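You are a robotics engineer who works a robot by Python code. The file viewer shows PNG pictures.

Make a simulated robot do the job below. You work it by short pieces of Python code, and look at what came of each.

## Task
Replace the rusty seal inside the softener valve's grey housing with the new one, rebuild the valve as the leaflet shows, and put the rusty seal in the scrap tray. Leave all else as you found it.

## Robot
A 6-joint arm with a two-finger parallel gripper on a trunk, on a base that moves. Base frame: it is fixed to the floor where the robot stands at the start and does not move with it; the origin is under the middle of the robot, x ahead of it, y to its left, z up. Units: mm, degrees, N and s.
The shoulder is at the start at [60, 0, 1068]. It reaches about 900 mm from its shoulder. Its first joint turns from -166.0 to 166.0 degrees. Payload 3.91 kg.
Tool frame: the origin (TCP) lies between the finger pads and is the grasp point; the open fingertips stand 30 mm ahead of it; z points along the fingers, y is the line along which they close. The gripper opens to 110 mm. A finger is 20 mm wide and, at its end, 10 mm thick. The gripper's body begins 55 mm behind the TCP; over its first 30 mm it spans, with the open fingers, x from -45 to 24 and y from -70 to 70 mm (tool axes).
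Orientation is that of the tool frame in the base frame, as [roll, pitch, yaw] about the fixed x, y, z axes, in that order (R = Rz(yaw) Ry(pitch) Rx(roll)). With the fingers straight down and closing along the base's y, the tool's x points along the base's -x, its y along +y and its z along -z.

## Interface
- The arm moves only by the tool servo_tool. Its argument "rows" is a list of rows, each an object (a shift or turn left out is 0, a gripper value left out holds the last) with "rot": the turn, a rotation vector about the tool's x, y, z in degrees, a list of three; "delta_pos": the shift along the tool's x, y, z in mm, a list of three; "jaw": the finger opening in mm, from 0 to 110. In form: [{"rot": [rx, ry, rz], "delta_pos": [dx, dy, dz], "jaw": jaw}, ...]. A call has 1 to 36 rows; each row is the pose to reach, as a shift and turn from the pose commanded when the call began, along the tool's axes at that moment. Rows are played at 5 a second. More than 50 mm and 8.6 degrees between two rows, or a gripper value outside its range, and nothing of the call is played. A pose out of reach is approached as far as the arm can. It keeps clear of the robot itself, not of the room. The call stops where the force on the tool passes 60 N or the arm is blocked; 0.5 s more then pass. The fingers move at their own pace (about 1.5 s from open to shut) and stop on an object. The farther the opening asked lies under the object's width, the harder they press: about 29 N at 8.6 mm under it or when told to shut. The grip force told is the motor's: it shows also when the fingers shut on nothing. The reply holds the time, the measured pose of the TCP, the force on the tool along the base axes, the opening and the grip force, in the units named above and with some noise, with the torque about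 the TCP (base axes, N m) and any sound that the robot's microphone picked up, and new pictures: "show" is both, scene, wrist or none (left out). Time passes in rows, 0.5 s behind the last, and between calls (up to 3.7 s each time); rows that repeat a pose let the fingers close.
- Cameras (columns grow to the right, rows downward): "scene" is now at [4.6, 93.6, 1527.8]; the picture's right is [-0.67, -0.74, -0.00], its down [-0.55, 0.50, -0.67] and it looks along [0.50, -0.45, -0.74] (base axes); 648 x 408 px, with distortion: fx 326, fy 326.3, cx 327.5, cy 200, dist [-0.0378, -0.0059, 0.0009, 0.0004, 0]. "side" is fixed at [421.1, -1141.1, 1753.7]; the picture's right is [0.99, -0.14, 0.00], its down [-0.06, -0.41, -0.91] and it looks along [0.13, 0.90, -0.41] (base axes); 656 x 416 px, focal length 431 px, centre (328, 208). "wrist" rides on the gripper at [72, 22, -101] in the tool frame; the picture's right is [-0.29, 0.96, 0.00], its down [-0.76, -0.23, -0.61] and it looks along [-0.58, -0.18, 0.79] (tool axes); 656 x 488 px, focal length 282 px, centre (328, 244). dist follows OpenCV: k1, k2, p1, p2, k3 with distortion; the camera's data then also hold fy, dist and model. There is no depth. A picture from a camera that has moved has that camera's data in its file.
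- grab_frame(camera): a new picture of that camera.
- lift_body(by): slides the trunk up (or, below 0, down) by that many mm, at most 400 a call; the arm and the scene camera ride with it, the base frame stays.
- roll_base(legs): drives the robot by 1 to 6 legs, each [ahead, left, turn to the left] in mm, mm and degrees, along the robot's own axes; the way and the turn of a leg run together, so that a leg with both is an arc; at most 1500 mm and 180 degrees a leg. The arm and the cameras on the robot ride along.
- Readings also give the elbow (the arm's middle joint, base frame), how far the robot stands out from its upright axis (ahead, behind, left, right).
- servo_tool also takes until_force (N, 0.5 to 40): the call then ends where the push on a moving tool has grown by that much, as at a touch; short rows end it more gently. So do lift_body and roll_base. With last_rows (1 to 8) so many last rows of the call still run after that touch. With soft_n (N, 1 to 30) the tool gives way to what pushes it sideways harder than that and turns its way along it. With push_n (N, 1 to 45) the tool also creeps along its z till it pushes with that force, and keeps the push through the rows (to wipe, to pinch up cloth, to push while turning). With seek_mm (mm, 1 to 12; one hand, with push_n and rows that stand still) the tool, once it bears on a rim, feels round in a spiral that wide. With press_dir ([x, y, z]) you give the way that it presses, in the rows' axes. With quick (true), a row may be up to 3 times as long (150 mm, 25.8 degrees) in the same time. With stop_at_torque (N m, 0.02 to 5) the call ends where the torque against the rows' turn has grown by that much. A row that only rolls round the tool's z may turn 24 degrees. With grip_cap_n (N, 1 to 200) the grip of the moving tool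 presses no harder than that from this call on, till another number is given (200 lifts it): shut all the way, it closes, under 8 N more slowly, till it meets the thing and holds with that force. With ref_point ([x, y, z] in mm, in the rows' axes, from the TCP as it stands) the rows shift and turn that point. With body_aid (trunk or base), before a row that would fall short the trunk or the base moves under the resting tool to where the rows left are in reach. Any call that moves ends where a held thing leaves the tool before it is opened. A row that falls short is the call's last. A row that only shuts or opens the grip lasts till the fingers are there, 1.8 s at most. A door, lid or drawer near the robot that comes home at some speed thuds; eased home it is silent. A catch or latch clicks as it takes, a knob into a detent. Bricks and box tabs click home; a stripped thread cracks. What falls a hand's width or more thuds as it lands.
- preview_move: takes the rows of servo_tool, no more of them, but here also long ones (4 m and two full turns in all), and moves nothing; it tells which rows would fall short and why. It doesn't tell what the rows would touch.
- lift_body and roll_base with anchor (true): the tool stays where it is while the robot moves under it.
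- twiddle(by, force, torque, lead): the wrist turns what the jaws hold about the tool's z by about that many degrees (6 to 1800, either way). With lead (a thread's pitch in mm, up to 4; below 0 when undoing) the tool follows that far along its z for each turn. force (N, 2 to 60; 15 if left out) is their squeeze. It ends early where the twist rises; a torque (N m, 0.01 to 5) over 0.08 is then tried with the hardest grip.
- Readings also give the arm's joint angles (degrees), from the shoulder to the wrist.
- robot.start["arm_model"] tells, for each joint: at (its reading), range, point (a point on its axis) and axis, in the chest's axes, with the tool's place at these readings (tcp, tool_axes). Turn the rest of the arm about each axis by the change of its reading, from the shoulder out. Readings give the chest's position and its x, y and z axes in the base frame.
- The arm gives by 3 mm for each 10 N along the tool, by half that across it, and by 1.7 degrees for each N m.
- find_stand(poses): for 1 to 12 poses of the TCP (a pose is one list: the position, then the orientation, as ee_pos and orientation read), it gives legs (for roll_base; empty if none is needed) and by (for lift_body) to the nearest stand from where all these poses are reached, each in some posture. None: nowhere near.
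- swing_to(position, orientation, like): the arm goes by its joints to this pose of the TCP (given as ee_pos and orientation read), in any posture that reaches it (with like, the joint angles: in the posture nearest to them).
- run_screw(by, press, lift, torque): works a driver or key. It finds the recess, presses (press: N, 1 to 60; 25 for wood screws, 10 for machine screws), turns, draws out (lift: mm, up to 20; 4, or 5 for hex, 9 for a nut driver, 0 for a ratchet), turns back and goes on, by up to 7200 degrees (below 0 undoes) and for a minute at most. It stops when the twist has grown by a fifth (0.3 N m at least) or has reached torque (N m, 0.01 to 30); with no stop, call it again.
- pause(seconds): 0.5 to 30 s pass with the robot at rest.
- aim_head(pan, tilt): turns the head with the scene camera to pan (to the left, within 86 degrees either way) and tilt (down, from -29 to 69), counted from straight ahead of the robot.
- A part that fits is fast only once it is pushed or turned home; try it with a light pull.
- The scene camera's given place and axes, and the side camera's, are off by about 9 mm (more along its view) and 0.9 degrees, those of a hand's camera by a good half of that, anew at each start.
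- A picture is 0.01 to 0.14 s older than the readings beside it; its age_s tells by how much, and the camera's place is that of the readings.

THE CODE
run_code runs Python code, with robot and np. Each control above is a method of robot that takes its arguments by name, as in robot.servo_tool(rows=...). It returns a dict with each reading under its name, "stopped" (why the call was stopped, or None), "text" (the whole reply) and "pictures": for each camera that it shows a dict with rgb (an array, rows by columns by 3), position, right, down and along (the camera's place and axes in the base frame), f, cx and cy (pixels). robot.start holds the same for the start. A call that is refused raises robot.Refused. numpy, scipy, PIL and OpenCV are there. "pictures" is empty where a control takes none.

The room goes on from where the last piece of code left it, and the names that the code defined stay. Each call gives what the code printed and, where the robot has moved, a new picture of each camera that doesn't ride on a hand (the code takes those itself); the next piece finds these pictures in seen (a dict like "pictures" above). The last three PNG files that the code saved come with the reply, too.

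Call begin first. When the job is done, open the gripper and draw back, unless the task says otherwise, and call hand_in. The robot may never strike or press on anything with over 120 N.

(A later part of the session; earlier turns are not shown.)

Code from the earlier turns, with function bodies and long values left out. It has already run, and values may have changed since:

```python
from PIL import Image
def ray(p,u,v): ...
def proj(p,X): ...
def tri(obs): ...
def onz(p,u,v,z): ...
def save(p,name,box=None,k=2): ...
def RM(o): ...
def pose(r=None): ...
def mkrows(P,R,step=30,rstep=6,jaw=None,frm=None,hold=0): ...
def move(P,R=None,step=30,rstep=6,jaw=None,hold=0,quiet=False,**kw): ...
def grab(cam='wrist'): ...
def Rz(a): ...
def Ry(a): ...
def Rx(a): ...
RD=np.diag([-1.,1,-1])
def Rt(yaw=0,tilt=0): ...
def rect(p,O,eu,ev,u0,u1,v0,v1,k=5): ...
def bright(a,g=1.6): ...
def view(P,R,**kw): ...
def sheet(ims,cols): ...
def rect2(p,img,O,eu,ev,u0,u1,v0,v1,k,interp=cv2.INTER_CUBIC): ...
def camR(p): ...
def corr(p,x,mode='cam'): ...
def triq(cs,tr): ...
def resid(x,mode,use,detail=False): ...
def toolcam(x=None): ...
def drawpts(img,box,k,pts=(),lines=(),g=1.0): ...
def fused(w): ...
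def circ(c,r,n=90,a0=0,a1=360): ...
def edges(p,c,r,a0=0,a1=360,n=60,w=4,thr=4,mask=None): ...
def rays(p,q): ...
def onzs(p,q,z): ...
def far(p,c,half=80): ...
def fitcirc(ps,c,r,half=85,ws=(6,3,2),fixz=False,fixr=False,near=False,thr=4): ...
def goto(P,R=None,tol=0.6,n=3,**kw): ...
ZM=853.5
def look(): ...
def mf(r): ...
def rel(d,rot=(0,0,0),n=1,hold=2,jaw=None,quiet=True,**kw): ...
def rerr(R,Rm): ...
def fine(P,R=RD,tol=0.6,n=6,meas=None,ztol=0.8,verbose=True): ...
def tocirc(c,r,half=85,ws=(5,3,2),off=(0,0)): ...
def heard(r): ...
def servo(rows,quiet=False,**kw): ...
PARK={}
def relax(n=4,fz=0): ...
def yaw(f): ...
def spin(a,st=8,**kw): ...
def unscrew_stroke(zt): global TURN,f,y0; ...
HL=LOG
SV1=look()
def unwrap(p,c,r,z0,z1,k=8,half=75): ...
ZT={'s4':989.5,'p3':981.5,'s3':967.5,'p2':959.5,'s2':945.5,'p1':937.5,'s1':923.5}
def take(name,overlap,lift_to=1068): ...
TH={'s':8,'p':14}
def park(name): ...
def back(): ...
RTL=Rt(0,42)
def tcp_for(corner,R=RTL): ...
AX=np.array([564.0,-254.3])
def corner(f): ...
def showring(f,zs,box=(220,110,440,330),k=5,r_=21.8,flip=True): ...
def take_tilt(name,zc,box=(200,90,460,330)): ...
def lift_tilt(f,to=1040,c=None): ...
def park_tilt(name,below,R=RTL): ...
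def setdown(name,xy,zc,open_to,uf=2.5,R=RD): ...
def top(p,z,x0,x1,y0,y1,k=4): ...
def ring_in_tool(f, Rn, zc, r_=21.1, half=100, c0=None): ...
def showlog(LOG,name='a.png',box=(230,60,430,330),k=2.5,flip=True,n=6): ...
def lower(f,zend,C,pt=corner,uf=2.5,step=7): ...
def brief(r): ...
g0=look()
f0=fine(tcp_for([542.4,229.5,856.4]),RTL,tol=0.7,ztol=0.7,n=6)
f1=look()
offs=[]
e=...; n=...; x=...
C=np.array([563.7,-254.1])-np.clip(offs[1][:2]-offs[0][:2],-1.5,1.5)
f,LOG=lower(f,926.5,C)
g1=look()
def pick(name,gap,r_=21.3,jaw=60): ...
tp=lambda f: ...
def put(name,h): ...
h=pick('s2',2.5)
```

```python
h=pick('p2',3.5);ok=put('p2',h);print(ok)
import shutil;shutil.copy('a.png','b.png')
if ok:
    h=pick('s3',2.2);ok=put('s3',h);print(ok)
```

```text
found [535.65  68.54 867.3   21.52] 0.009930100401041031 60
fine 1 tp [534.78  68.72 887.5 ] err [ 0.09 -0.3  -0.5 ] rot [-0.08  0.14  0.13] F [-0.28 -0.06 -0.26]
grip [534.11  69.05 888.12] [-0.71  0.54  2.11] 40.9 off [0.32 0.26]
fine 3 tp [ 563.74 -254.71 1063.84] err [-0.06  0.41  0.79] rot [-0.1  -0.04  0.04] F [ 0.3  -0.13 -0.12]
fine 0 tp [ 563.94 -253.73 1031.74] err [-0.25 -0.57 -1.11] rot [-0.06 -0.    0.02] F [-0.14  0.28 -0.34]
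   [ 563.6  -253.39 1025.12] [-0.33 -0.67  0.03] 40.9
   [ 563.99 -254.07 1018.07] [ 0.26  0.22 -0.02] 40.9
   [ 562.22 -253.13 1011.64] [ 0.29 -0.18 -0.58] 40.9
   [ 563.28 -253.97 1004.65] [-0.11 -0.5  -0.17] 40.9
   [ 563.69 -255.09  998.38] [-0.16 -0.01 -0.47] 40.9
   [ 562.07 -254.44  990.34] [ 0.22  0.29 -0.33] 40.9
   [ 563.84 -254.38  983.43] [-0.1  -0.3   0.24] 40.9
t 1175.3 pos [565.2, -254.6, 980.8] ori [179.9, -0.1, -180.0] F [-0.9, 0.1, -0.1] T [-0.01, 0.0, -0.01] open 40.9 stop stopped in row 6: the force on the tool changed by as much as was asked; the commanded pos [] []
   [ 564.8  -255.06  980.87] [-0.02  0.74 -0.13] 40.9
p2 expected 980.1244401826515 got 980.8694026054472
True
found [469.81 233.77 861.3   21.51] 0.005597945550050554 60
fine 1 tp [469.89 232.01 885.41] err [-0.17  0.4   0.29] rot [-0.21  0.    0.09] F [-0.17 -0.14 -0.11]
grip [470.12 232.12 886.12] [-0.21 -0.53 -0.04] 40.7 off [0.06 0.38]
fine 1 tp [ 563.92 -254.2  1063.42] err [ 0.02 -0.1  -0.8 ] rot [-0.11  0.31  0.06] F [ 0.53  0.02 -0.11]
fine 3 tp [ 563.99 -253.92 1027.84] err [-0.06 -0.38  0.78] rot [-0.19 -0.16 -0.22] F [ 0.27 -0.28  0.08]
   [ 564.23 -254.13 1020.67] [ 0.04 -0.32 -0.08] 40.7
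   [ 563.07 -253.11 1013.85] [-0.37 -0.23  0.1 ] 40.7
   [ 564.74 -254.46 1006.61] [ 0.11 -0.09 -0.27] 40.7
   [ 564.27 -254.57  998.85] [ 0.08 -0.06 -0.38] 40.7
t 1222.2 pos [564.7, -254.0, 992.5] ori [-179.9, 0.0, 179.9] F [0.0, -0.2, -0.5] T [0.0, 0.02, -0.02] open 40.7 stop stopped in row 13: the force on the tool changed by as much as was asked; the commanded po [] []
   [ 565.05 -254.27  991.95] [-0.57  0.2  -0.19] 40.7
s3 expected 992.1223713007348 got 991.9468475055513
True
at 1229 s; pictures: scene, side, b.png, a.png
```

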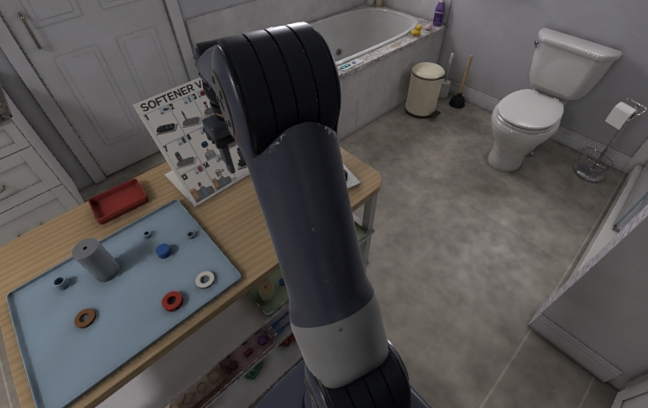

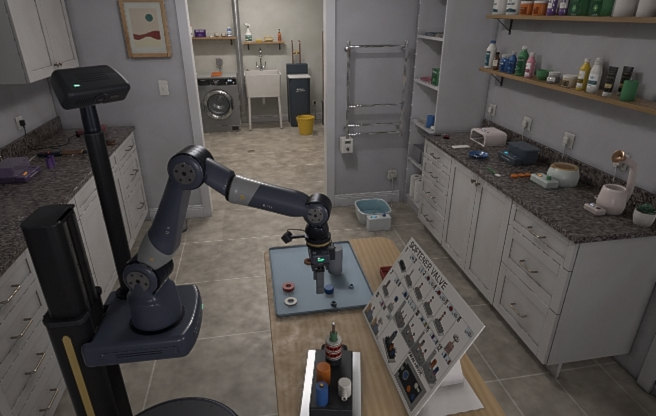

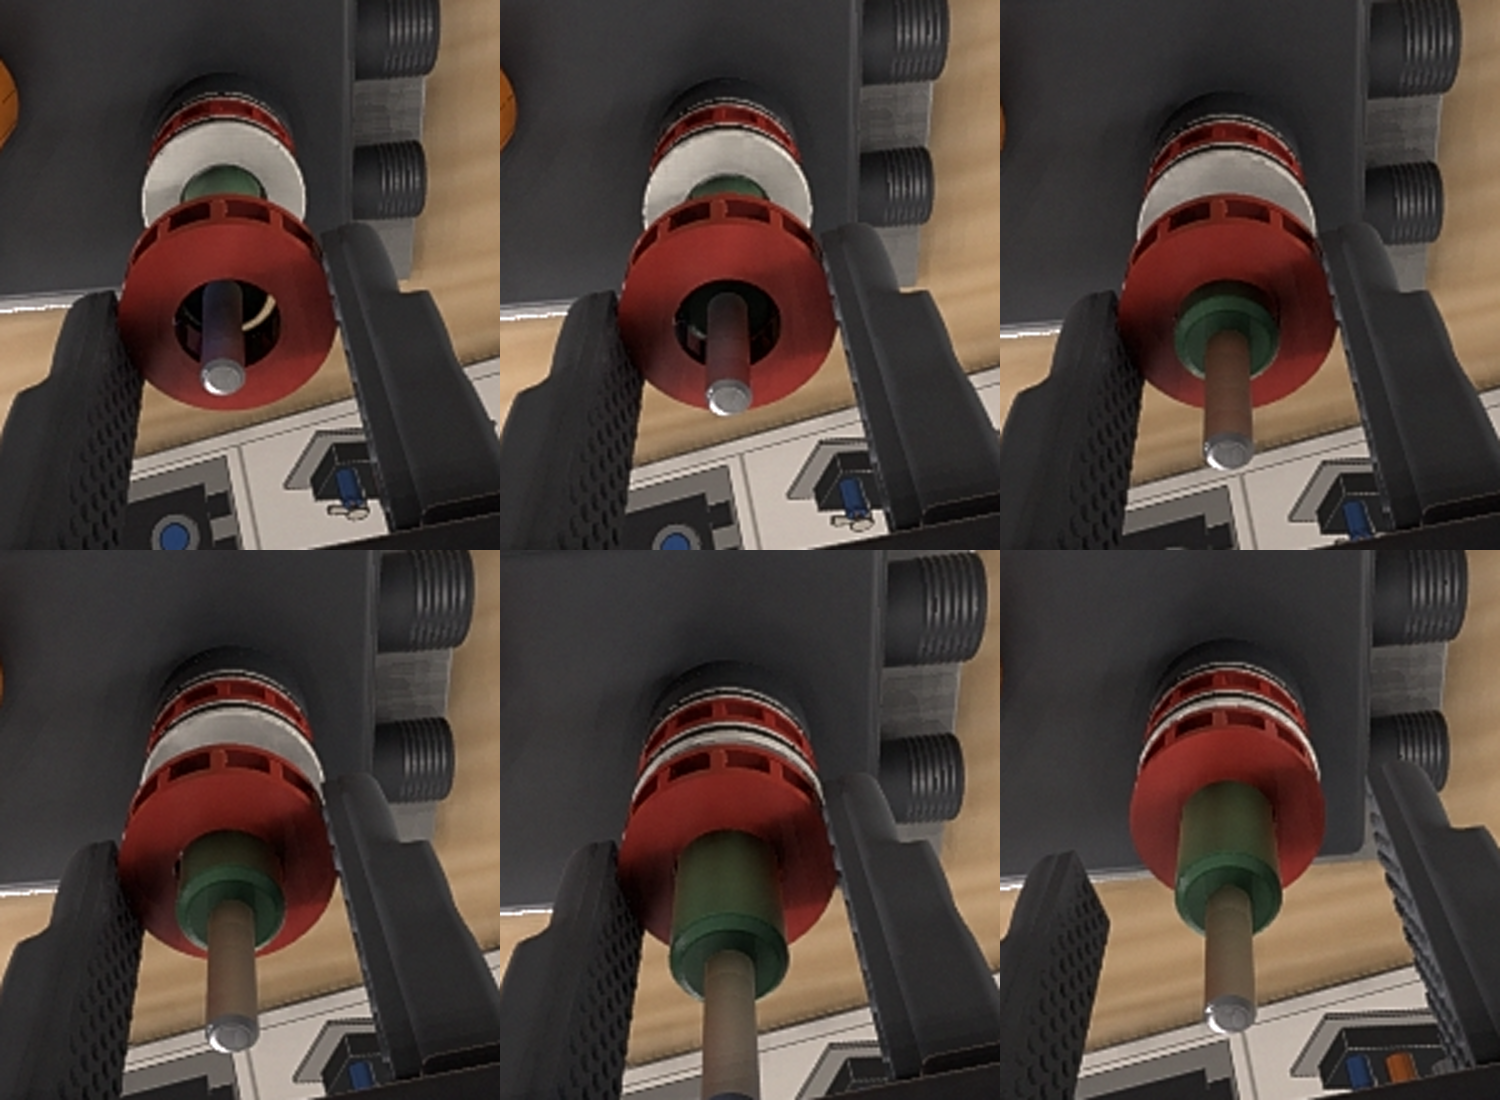

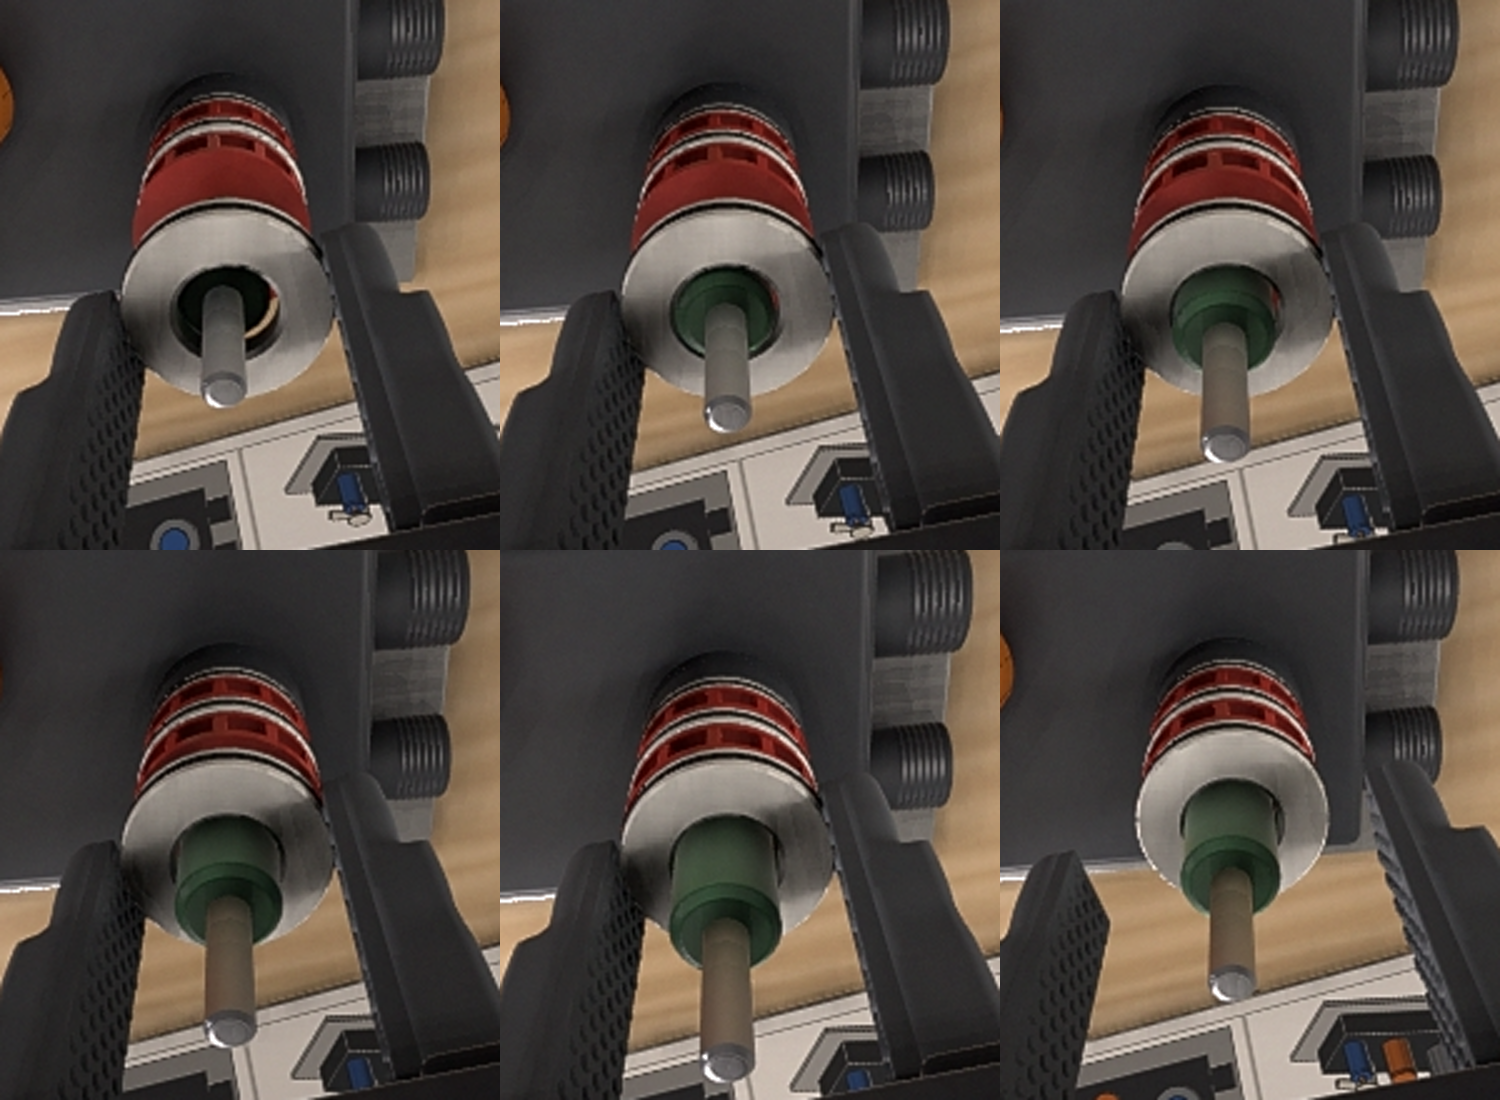

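```python
h=pick('p3',3.5);ok=put('p3',h);print(ok)
if ok:
    h=pick('s4',2.2);ok=put('s4',h);print(ok)
if ok:
    r=move([450,-150,1090],Rt(-20,30),quiet=True,hold=3,jaw=110)
    r=move([478,-205,1028],Rt(-27,42),quiet=True,hold=3)
    SV2=look()
    ims=[]
    for S_ in (SV1,SV2):
        q=proj(S_,[565,-254.6,955])[0].astype(int)
        ims.append(drawpts(S_['rgb'],(q[0]-70,q[1]-100,q[0]+70,q[1]+90),5,g=1.3)[::-1,::-1])
    Image.fromarray(sheet(ims,2)).save('b.png')
    Image.fromarray(sheet([unwrap(p,AX,21.8,885,1000) for p in (SV1,SV2)],2)).save('c.png')
```

```text
found [467.35 148.39 867.3   21.18] 0.007354163226496624 60
fine 5 tp [467.56 149.36 887.6 ] err [ 0.55 -0.21 -0.6 ] rot [ 0.01 -0.09  0.06] F [0.45 0.14 0.02]
grip [467.66 149.33 888.54] [-0.16  0.16  1.65] 40.6 off [1.1  0.27]
fine 2 tp [ 562.43 -254.21 1066.21] err [ 0.47 -0.09 -1.18] rot [ 0.13 -0.11 -0.24] F [-0.34  0.03  0.03]
fine 2 tp [ 563.14 -254.52 1031.47] err [-0.24  0.22 -0.44] rot [-0.2   0.1   0.22] F [ 0.   -0.13 -0.06]
   [ 563.81 -255.   1024.31] [ 0.01 -0.02 -0.09] 40.6
   [ 563.54 -254.98 1017.79] [-0.12  0.18 -0.41] 40.6
   [ 563.45 -255.83 1010.32] [-0.47  0.1  -0.36] 40.6
t 1271.2 pos [564.2, -254.5, 1003.2] ori [179.8, 0.1, 179.8] F [-0.1, -0.1, 0.9] T [-0.03, 0.01, 0.01] open 40.6 stop stopped in row 14: the force on the tool changed by as much as was asked; the commanded po [] []
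   [ 564.31 -254.36 1002.61] [-0.14 -0.36  0.29] 40.6
p3 expected 1002.5355534056919 got 1002.6084716034653
True
found [470.94  70.29 861.3   21.52] 0.1256363955269908 60
fine 4 tp [470.22  69.74 886.12] err [ 0.18  0.23 -0.42] rot [-0.06  0.11 -0.11] F [-0.01 -0.36 -0.05]
grip [470.97  69.79 885.82] [-0.06 -0.13  0.05] 41.0 off [-0.06  0.2 ]
fine 1 tp [ 563.18 -254.18 1062.8 ] err [ 0.88 -0.12 -0.48] rot [-0.23  0.01  0.18] F [ 0.02  0.27 -0.1 ]
fine 4 tp [ 563.49 -253.95 1028.64] err [ 0.57 -0.35 -0.32] rot [0.05 0.13 0.23] F [-0.21  0.24  0.28]
   [ 563.2  -254.67 1021.36] [0.   0.16 0.15] 41.0
   [ 564.35 -255.4  1013.23] [ 0.01 -0.14  1.09] 41.0
s4 expected 1013.8234794211138 got 1013.2269918672367
True
at 1327 s; pictures: scene, side, a.png, b.png, c.png
```

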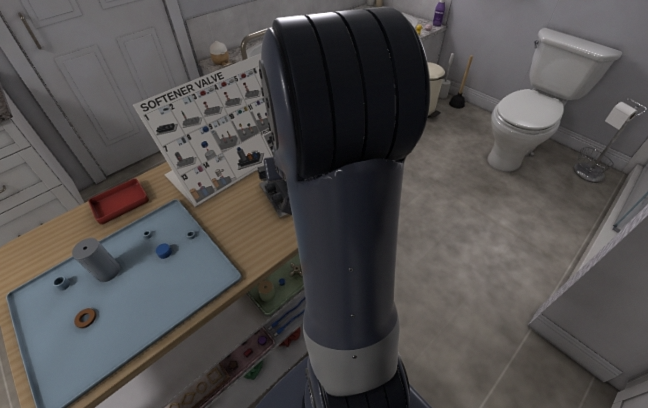

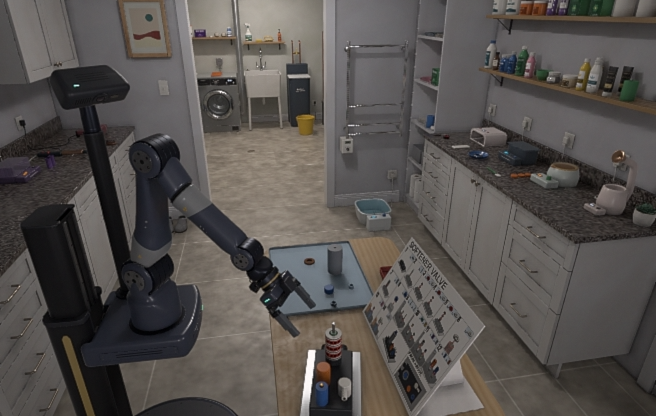

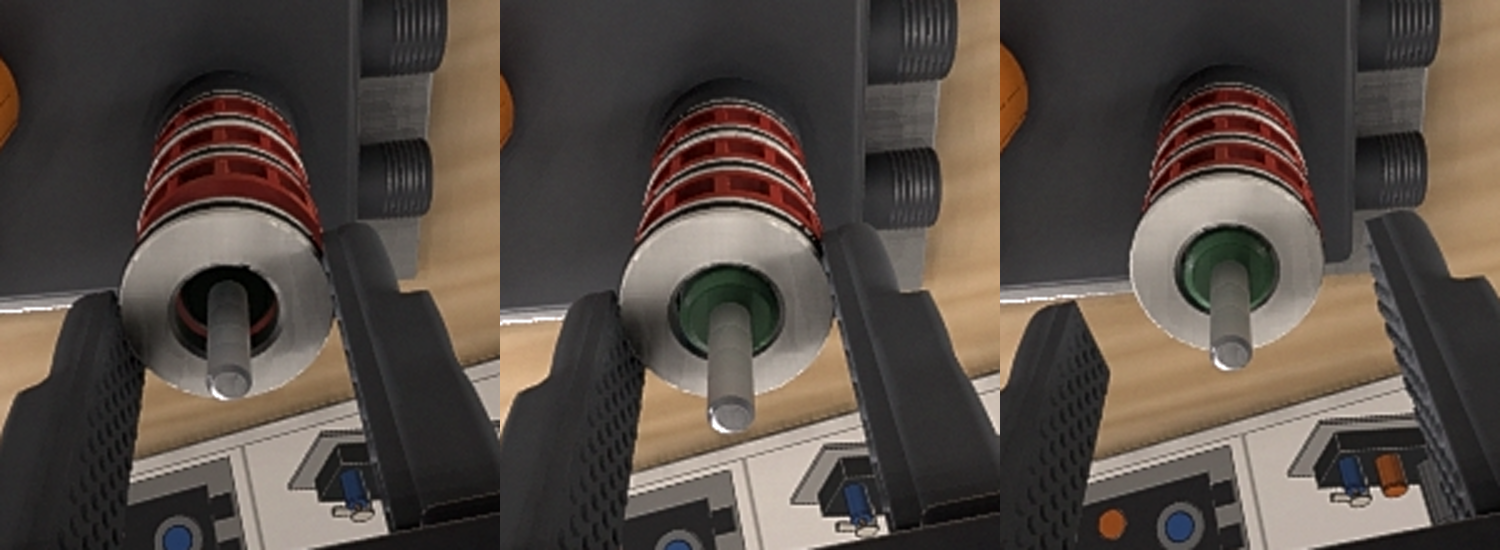

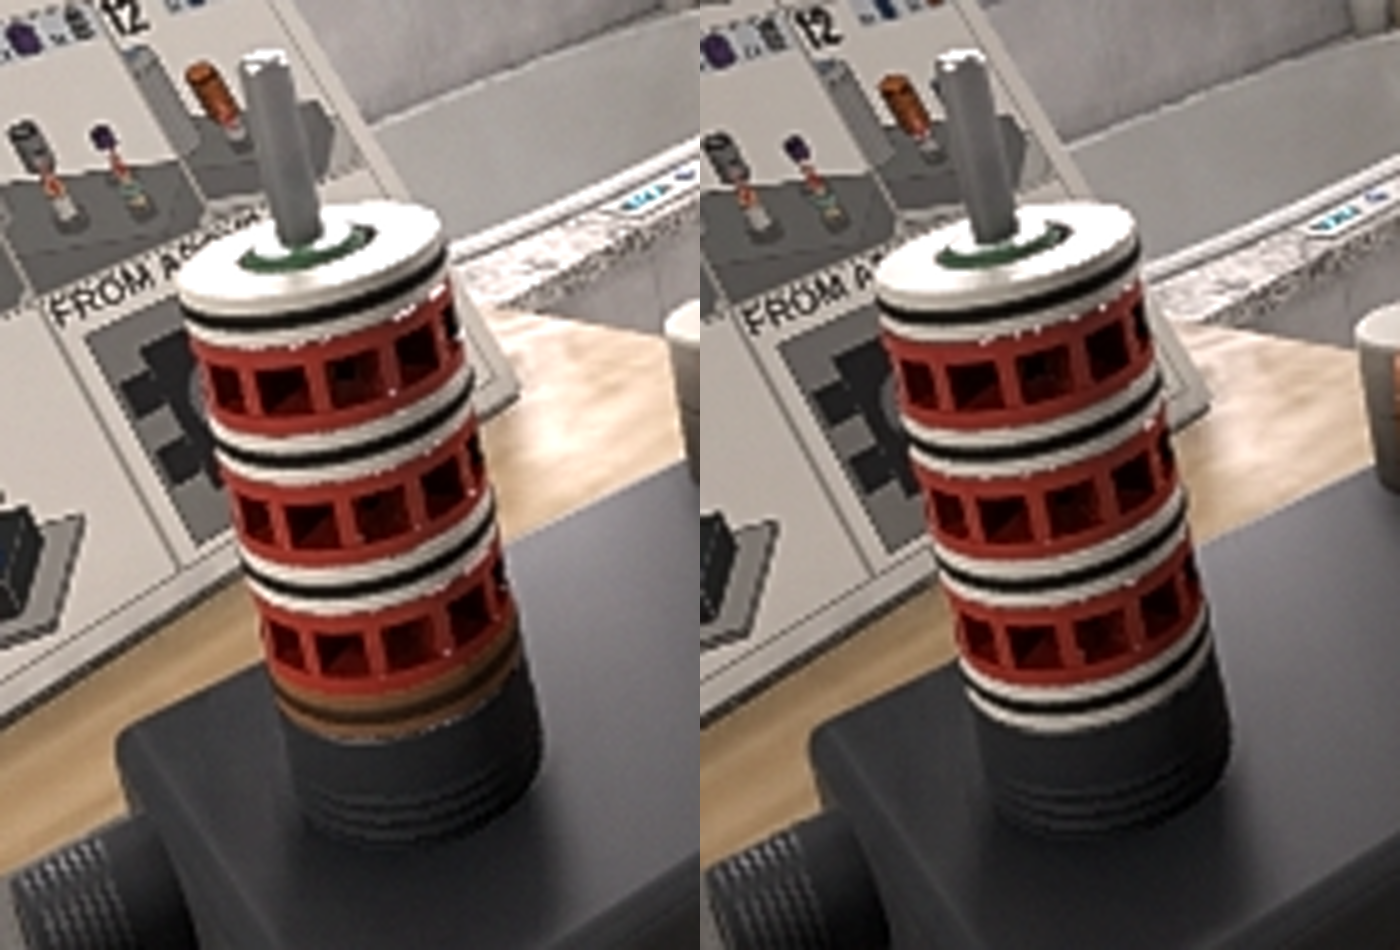

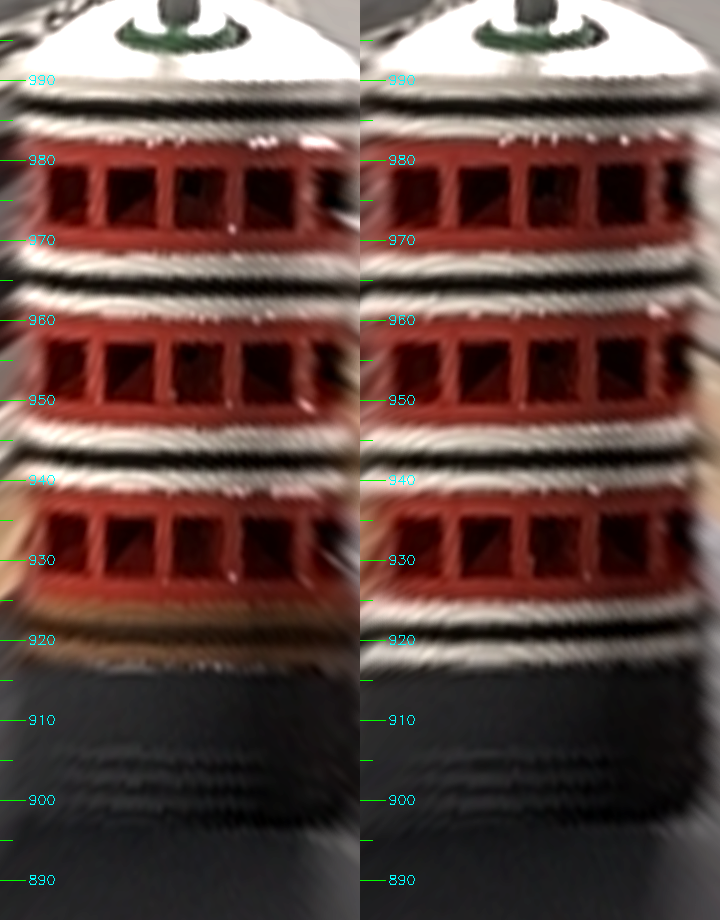

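```python
r=move([480,-130,1090],Rt(-10,15),quiet=True,hold=1)
r=move([560,100,1070],RD,quiet=True,hold=1,jaw=78)
xy=PARK['housing']['tp'][:2]
r=move([*xy,1020],RD,quiet=True,hold=3,step=20)
f=look();x,e,n=fitcirc([f],[*xy,955.2],27.6,half=110,fixz=True,ws=(6,3,2));print(x,e,n)
assert np.linalg.norm(x[:2]-xy)<4
d=np.array([*x[:2],955])-f['tp'];r=rel(d,n=12,hold=2,until_force=3)
mm=tocirc(x[:3],27.6,half=60,ws=(4,2))
f0=fine([*x[:2],952.5],meas=mm,tol=0.6,ztol=1,n=8);print(mm.x)
servo([{'jaw':0}]*3,quiet=True)
f1=look();print('grip',f1['tp'],f1['F'],f1['r']['opening'])
rel([0,0,40],n=8,hold=1)
HH=look()
def intool(f,z,r_,half=60,near=False):
    tc=toolcam();q=dict(f)
    q.update(position=RD@tc['position'],right=RD@tc['right'],down=RD@tc['down'],along=RD@tc['along'])
    return q,fitcirc([q],[0,0,z],r_,half=half,fixz=True,fixr=True,ws=(5,3,2),near=near,thr=2)
ims=[]
for g in (HL[-1],HH):
    q,(x,e,n)=intool(g,2.7,27.6);q,(xb,eb,nb)=intool(g,-99,27.6,half=70,near=True);print(x,xb,eb,nb)
    ims.append(drawpts(g['rgb'],(240,100,440,310),4,lines=[proj(q,circ([0,0,2.7],27.6)),proj(q,circ([0,0,-99],27.6))],g=1.4))
Image.fromarray(sheet(ims,2)).save('a.png')
```

```text
[649.61 238.56 955.2   27.53] 0.01723317966132143 60
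fine 1 tp [650.27 238.74 952.07] err [-0.18 -0.17  0.43] rot [-0.06  0.24 -0.25] F [-0.08  0.06  0.09]
[650.09 238.57 955.2   27.28]
grip [650.59 239.37 952.4 ] [-0.35 -0.23  0.4 ] 54.0
[ 0.72  1.14  2.7  27.6 ] [ -1.33  -0.   -99.    27.6 ] 0.14947191670664317 58
[ 0.19  0.12  2.7  27.6 ] [ -0.47   0.3  -99.    27.6 ] 0.17107033458277243 59
at 1344 s; pictures: scene, side, a.png
```

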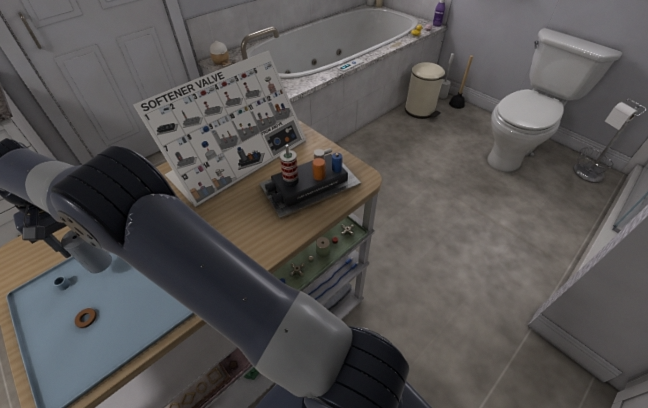

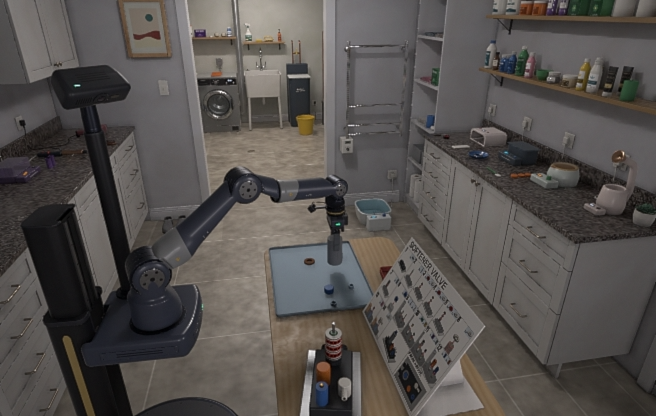

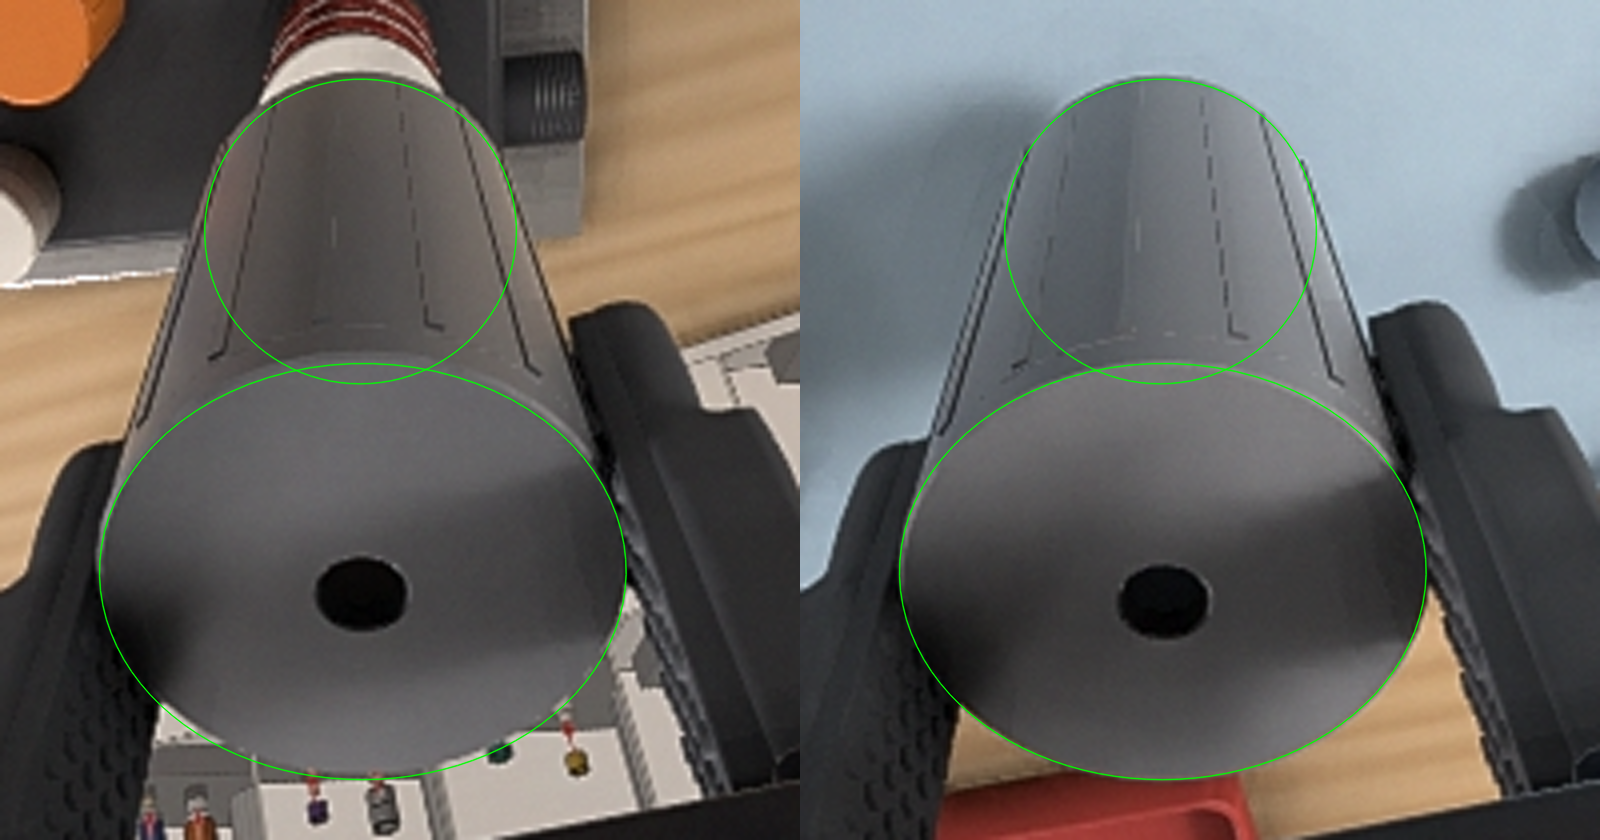

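```python
r=move([600,120,1080],RD,quiet=True,step=20)
r=move([560,-120,1150],RD,quiet=True,step=20,hold=3)
C=np.array([564.4,-254.6])
r=move([*C,1145],RD,quiet=True,step=15,hold=3)
f=fine([*C,1132],tol=1.2,ztol=2,n=3)
r=rel([0,0,-33],n=11,hold=2,until_force=2.5)
f=fine([*C,1096],tol=0.7,ztol=2,n=6)
f,LOG=lower(f,1003,C,pt=tp,uf=3)
showlog(LOG,box=(240,70,440,310),flip=False)
```

```text
fine 2 tp [ 563.91 -255.12 1133.  ] err [ 0.49  0.52 -1.  ] rot [-0.25  0.1  -0.19] F [ 0.2   0.09 -1.19]
fine 1 tp [ 564.23 -254.83 1095.82] err [0.17 0.23 0.18] rot [-0.22  0.12 -0.15] F [ 0.29  0.45 -1.25]
   [ 563.08 -256.29 1089.25] [ 0.32 -0.07 -0.97] 54.0
   [ 564.4  -255.92 1081.74] [ 0.03 -0.01 -0.72] 54.0
   [ 564.97 -254.82 1075.04] [-0.49 -0.29 -1.17] 54.0
   [ 565.08 -254.79 1069.03] [-0.19 -0.11 -0.88] 54.0
   [ 563.93 -255.63 1060.58] [-0.17 -0.06 -0.77] 54.0
   [ 563.25 -254.08 1054.66] [ 0.15  0.55 -0.88] 54.0
   [ 564.35 -254.79 1047.86] [ 0.02  0.02 -1.03] 54.0
   [ 565.13 -253.82 1040.07] [-0.13 -0.06 -1.19] 54.0
   [ 564.82 -254.47 1032.98] [ 0.06  0.08 -0.93] 54.0
   [ 565.32 -254.29 1025.58] [ 0.01 -0.07 -1.  ] 54.0
   [ 564.42 -255.54 1019.53] [ 0.2  -0.11 -0.86] 54.0
   [ 563.94 -254.56 1012.79] [-0.01  0.05 -0.97] 54.0
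   [ 563.27 -254.66 1005.59] [ 0.08  0.   -1.16] 54.0
t 1387.0 pos [564.1, -254.5, 1003.4] ori [180.0, 0.0, -179.8] F [1.9, 2.2, -3.2] T [-0.07, 0.02, -0.01] open 53.9 stop stopped in row 3: the force on the tool changed by as much as was asked; the commanded pos [] []
   [ 564.21 -254.38 1002.37] [ 1.58  1.43 -2.21] 53.9
at 1387 s; pictures: scene, side, a.png
```

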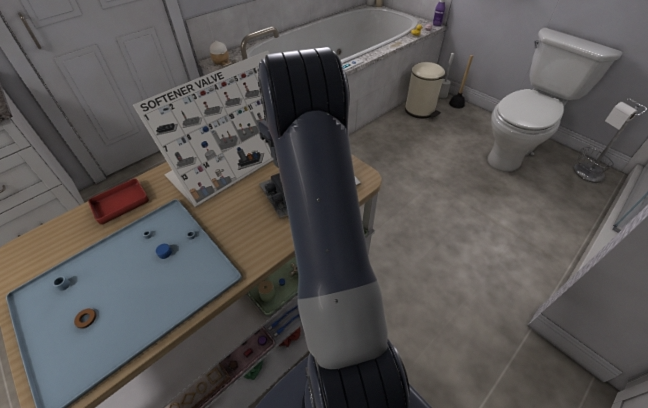

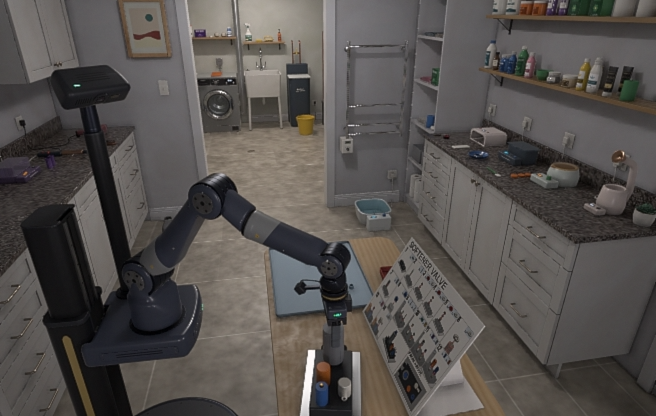

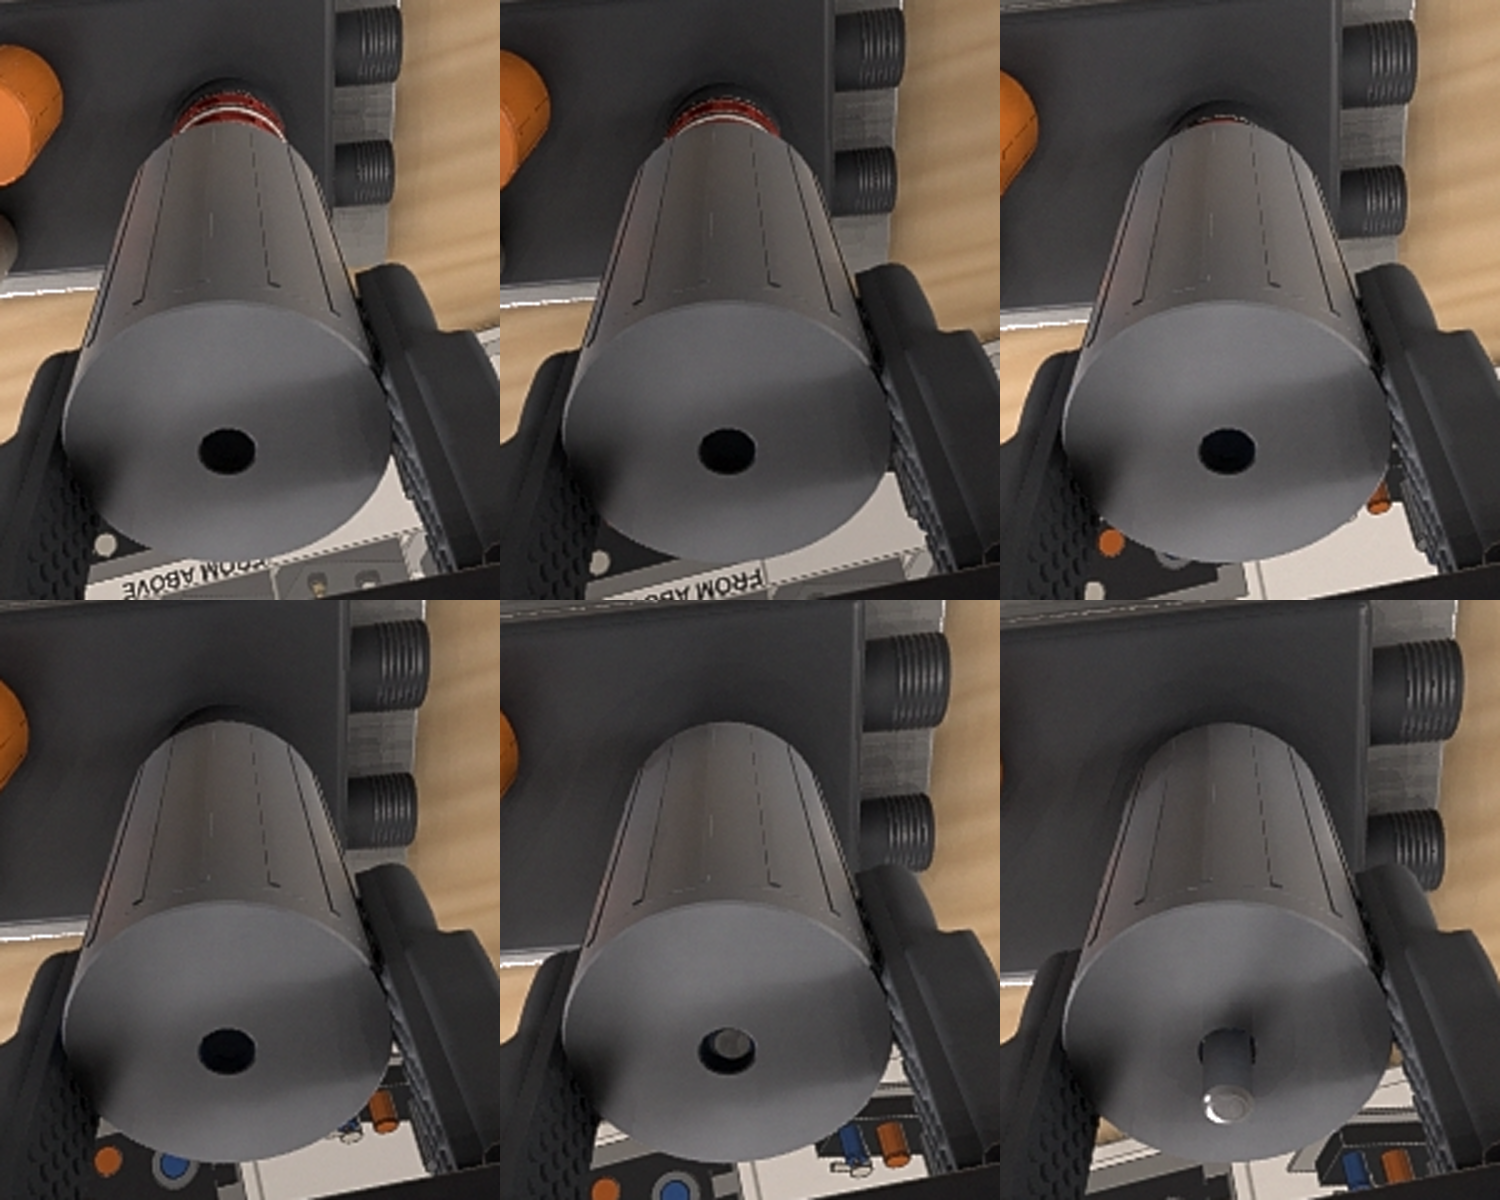

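```python
IN=0
def screw(f,yend,st=2.0,nrow=9,tq=0.3):
    global IN
    while yaw(f)>yend+2:
        y1=yaw(f);a=min(st*nrow,y1-yend);n=int(np.ceil(a/st))
        dz=np.clip((2.5-f['F'][2])*0.15,-0.5,0.6)
        dl=f['tR'].T@np.array([*np.clip(f['F'][:2]*0.06,-0.4,0.4),0])
        rows=[{'rot':[0,0,a*i/n],'delta_pos':[float(dl[0]*i/n),float(dl[1]*i/n),float((3*a/360+dz)*i/n)]} for i in range(1,n+1)]
        r=servo(rows,stop_at_torque=tq,quiet=True)
        f=look();IN+=y1-yaw(f);print(round(IN,1),f['tp'],f['F'],f['r']['wrist_torque'])
        if r['stopped'] or heard(r) or f['r']['wrist_torque'][2]>tq: return f,True
    return f,False
f=relax(fz=2)
f,st_=screw(f,-110)
save(f,'a.png')
```

```text
relaxed [ 564.29 -254.36 1002.41] [-0.62 -1.39  2.24] [-0.05, -0.06, -0.01]
18.0 [ 564.28 -255.07 1003.2 ] [-4.33 -1.66 -0.09] [-0.03, -0.07, 0.04]
36.2 [ 563.51 -255.1  1003.13] [-0.13 -1.14 -0.73] [-0.02, -0.05, 0.01]
54.2 [ 564.21 -255.57 1002.78] [ 1.6  -0.1   1.94] [0.04, 0.0, 0.03]
72.1 [ 563.15 -255.88 1002.12] [-0.05 -2.27  2.16] [-0.01, -0.01, 0.02]
90.2 [ 563.02 -255.42 1001.82] [-1.79 -3.73  2.2 ] [-0.02, -0.04, 0.06]
108.1 [ 562.11 -255.41 1001.76] [-2.93 -0.48  1.86] [-0.04, -0.09, 0.07]
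110.1 [ 562.69 -255.58 1001.91] [-2.58 -0.07  2.1 ] [-0.03, -0.06, 0.07]
at 1408 s; pictures: scene, side, a.png
```

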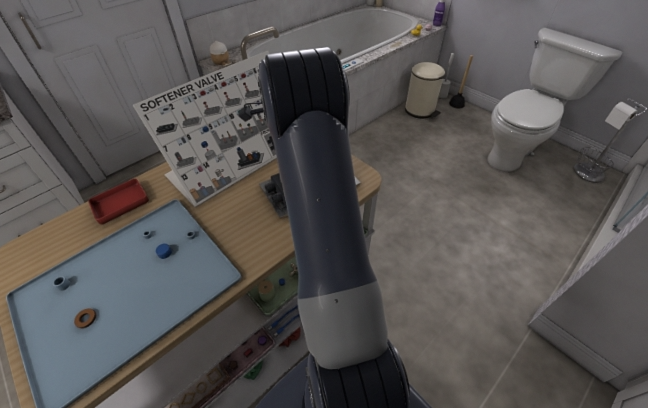

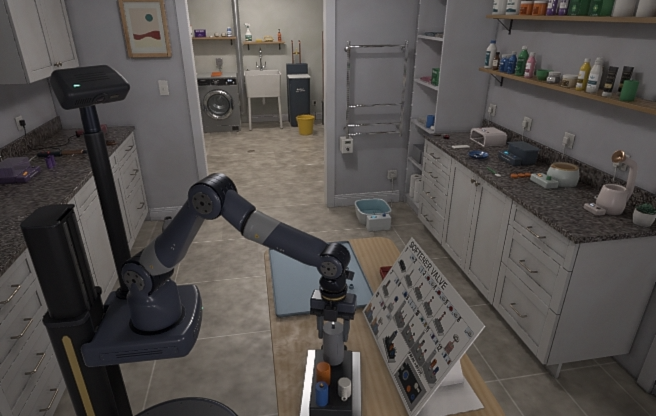

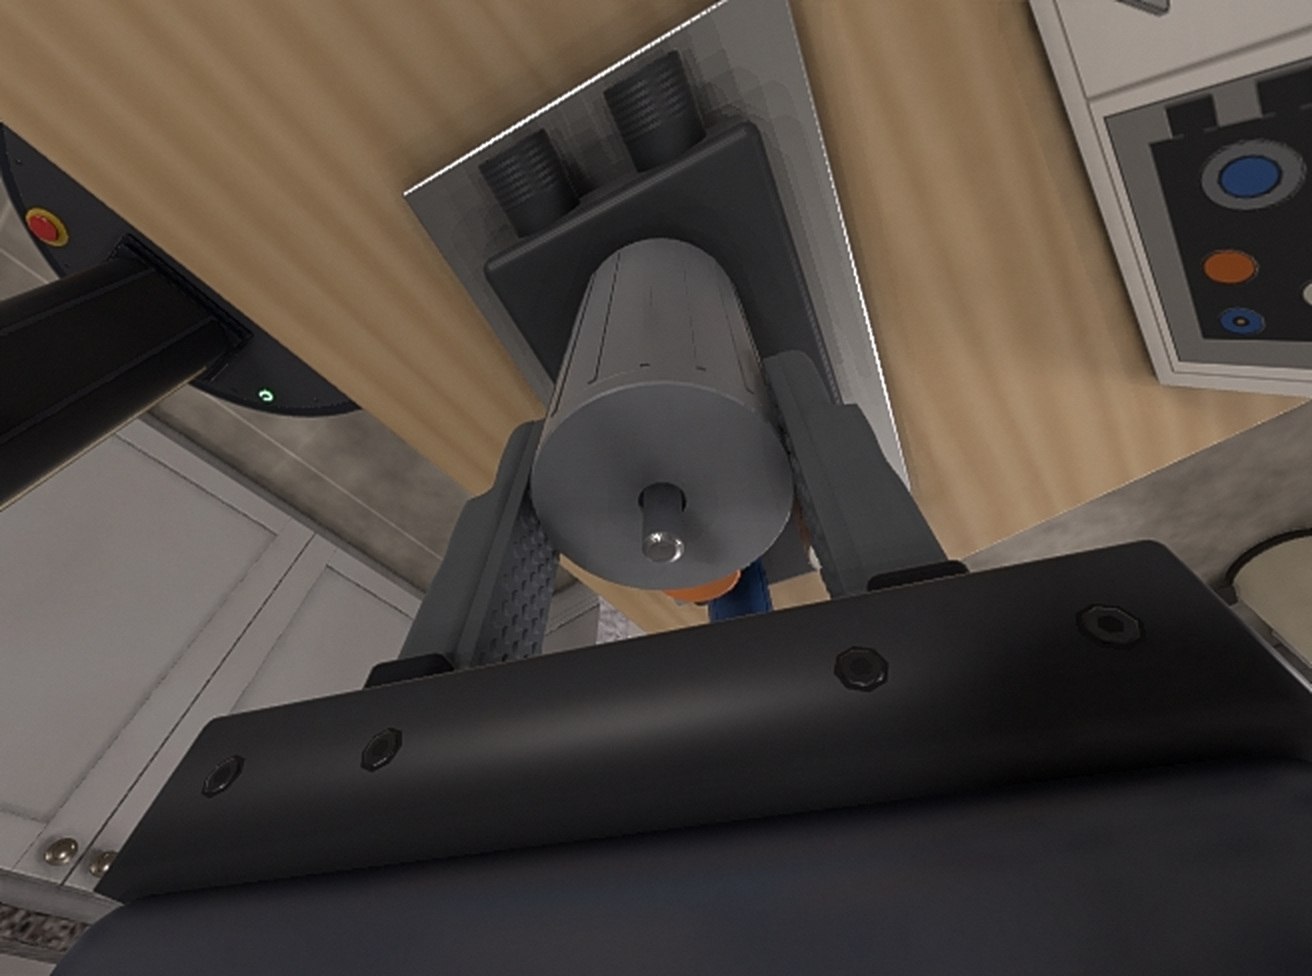

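```python
def regrip(y=115):
    f=relax(n=2)
    servo([{'jaw':74}]*2,quiet=True)
    a=y-yaw(f);spin(a/2);spin(a/2)
    zt=1006-IN/120
    mm=tocirc([*AX,zt],27.5,half=60,ws=(4,2))
    f=fine([*AX,zt-1],Rt(y),meas=mm,tol=0.7,ztol=1.5);print(mm.x,yaw(f))
    servo([{'jaw':0}]*3,quiet=True)
    return relax(n=3,fz=2)
for k_ in range(2):
    f=regrip()
    f,st_=screw(f,-110,st=2.5,nrow=10)
    if st_: break
save(f,'a.png')
```

```text
relaxed [ 562.69 -255.58 1001.91] [-2.71 -0.1   0.32] [-0.1, -0.07, 0.04]
fine 1 tp [ 561.84 -254.81 1004.03] err [0.51 0.39 0.05] rot [-0.02  0.27 -0.01] F [ 0.42 -0.07  0.13]
[ 562.36 -254.42 1005.08   27.77] 115.00773041683732
relaxed [ 562.9  -253.79 1004.23] [ 0.64 -0.98  2.77] [0.02, -0.02, 0.0]
134.8 [ 563.16 -254.23 1004.32] [-0.42 -1.68  2.3 ] [0.0, 0.0, 0.03]
159.9 [ 563.49 -253.99 1003.66] [ 0.19 -1.27  4.11] [0.02, -0.02, 0.04]
184.8 [ 563.12 -254.11 1003.46] [2.41 0.9  2.7 ] [0.0, -0.04, 0.01]
209.8 [ 563.3  -254.44 1003.56] [-0.06 -1.93  2.39] [0.0, -0.01, 0.04]
235.0 [ 563.7  -255.09 1003.87] [2.51 0.74 2.45] [0.01, -0.04, 0.03]
260.0 [ 563.96 -254.69 1003.01] [-0.41 -1.41  4.56] [0.0, -0.01, -0.01]
284.8 [ 563.58 -254.79 1002.37] [-0.07 -2.05  2.3 ] [-0.01, -0.02, -0.01]
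309.8 [ 562.83 -254.86 1002.6 ] [-1.68 -4.08  2.38] [0.01, -0.06, 0.01]
335.0 [ 563.47 -256.06 1002.73] [-1.78 -4.1   1.81] [0.0, -0.07, 0.05]
relaxed [ 563.47 -256.06 1002.72] [-1.03 -2.21 -0.25] [0.01, -0.04, -0.02]
fine 2 tp [ 563.04 -253.56 1001.84] err [-0.18 -0.34  0.37] rot [ 0.15 -0.04  0.02] F [ 0.33 -0.07 -0.23]
[ 562.86 -253.89 1003.21   27.71] 114.98307040040426
relaxed [ 563.04 -253.45 1002.15] [-0.81 -2.13  0.12] [0.0, -0.01, 0.01]
360.2 [ 563.61 -252.95 1001.94] [ 2.45 -2.23 -0.05] [-0.01, 0.03, 0.11]
384.7 [ 562.81 -254.22 1001.79] [2.11 0.49 2.41] [-0.01, -0.01, 0.01]
409.9 [ 563.49 -254.09 1001.4 ] [2.72 1.09 0.07] [-0.06, -0.01, 0.04]
434.8 [ 564.03 -254.   1000.8 ] [ 0.26 -1.55  2.26] [0.0, -0.02, 0.03]
459.8 [ 564.32 -254.24 1001.27] [ 4.26 -2.17  1.69] [0.02, 0.03, 0.04]
484.9 [ 564.24 -255.34 1000.86] [ 2.55 -3.13  2.31] [0.03, -0.01, 0.03]
510.0 [ 563.53 -255.38  999.85] [ 2.72 -2.82  2.13] [-0.03, -0.01, 0.06]
534.9 [ 563.52 -256.34 1000.31] [-0.19 -2.17  4.13] [0.0, 0.01, 0.07]
559.9 [ 562.85 -255.15 1000.11] [-2.05 -3.33  2.04] [-0.02, -0.04, 0.02]
at 1493 s; pictures: scene, side, a.png
```

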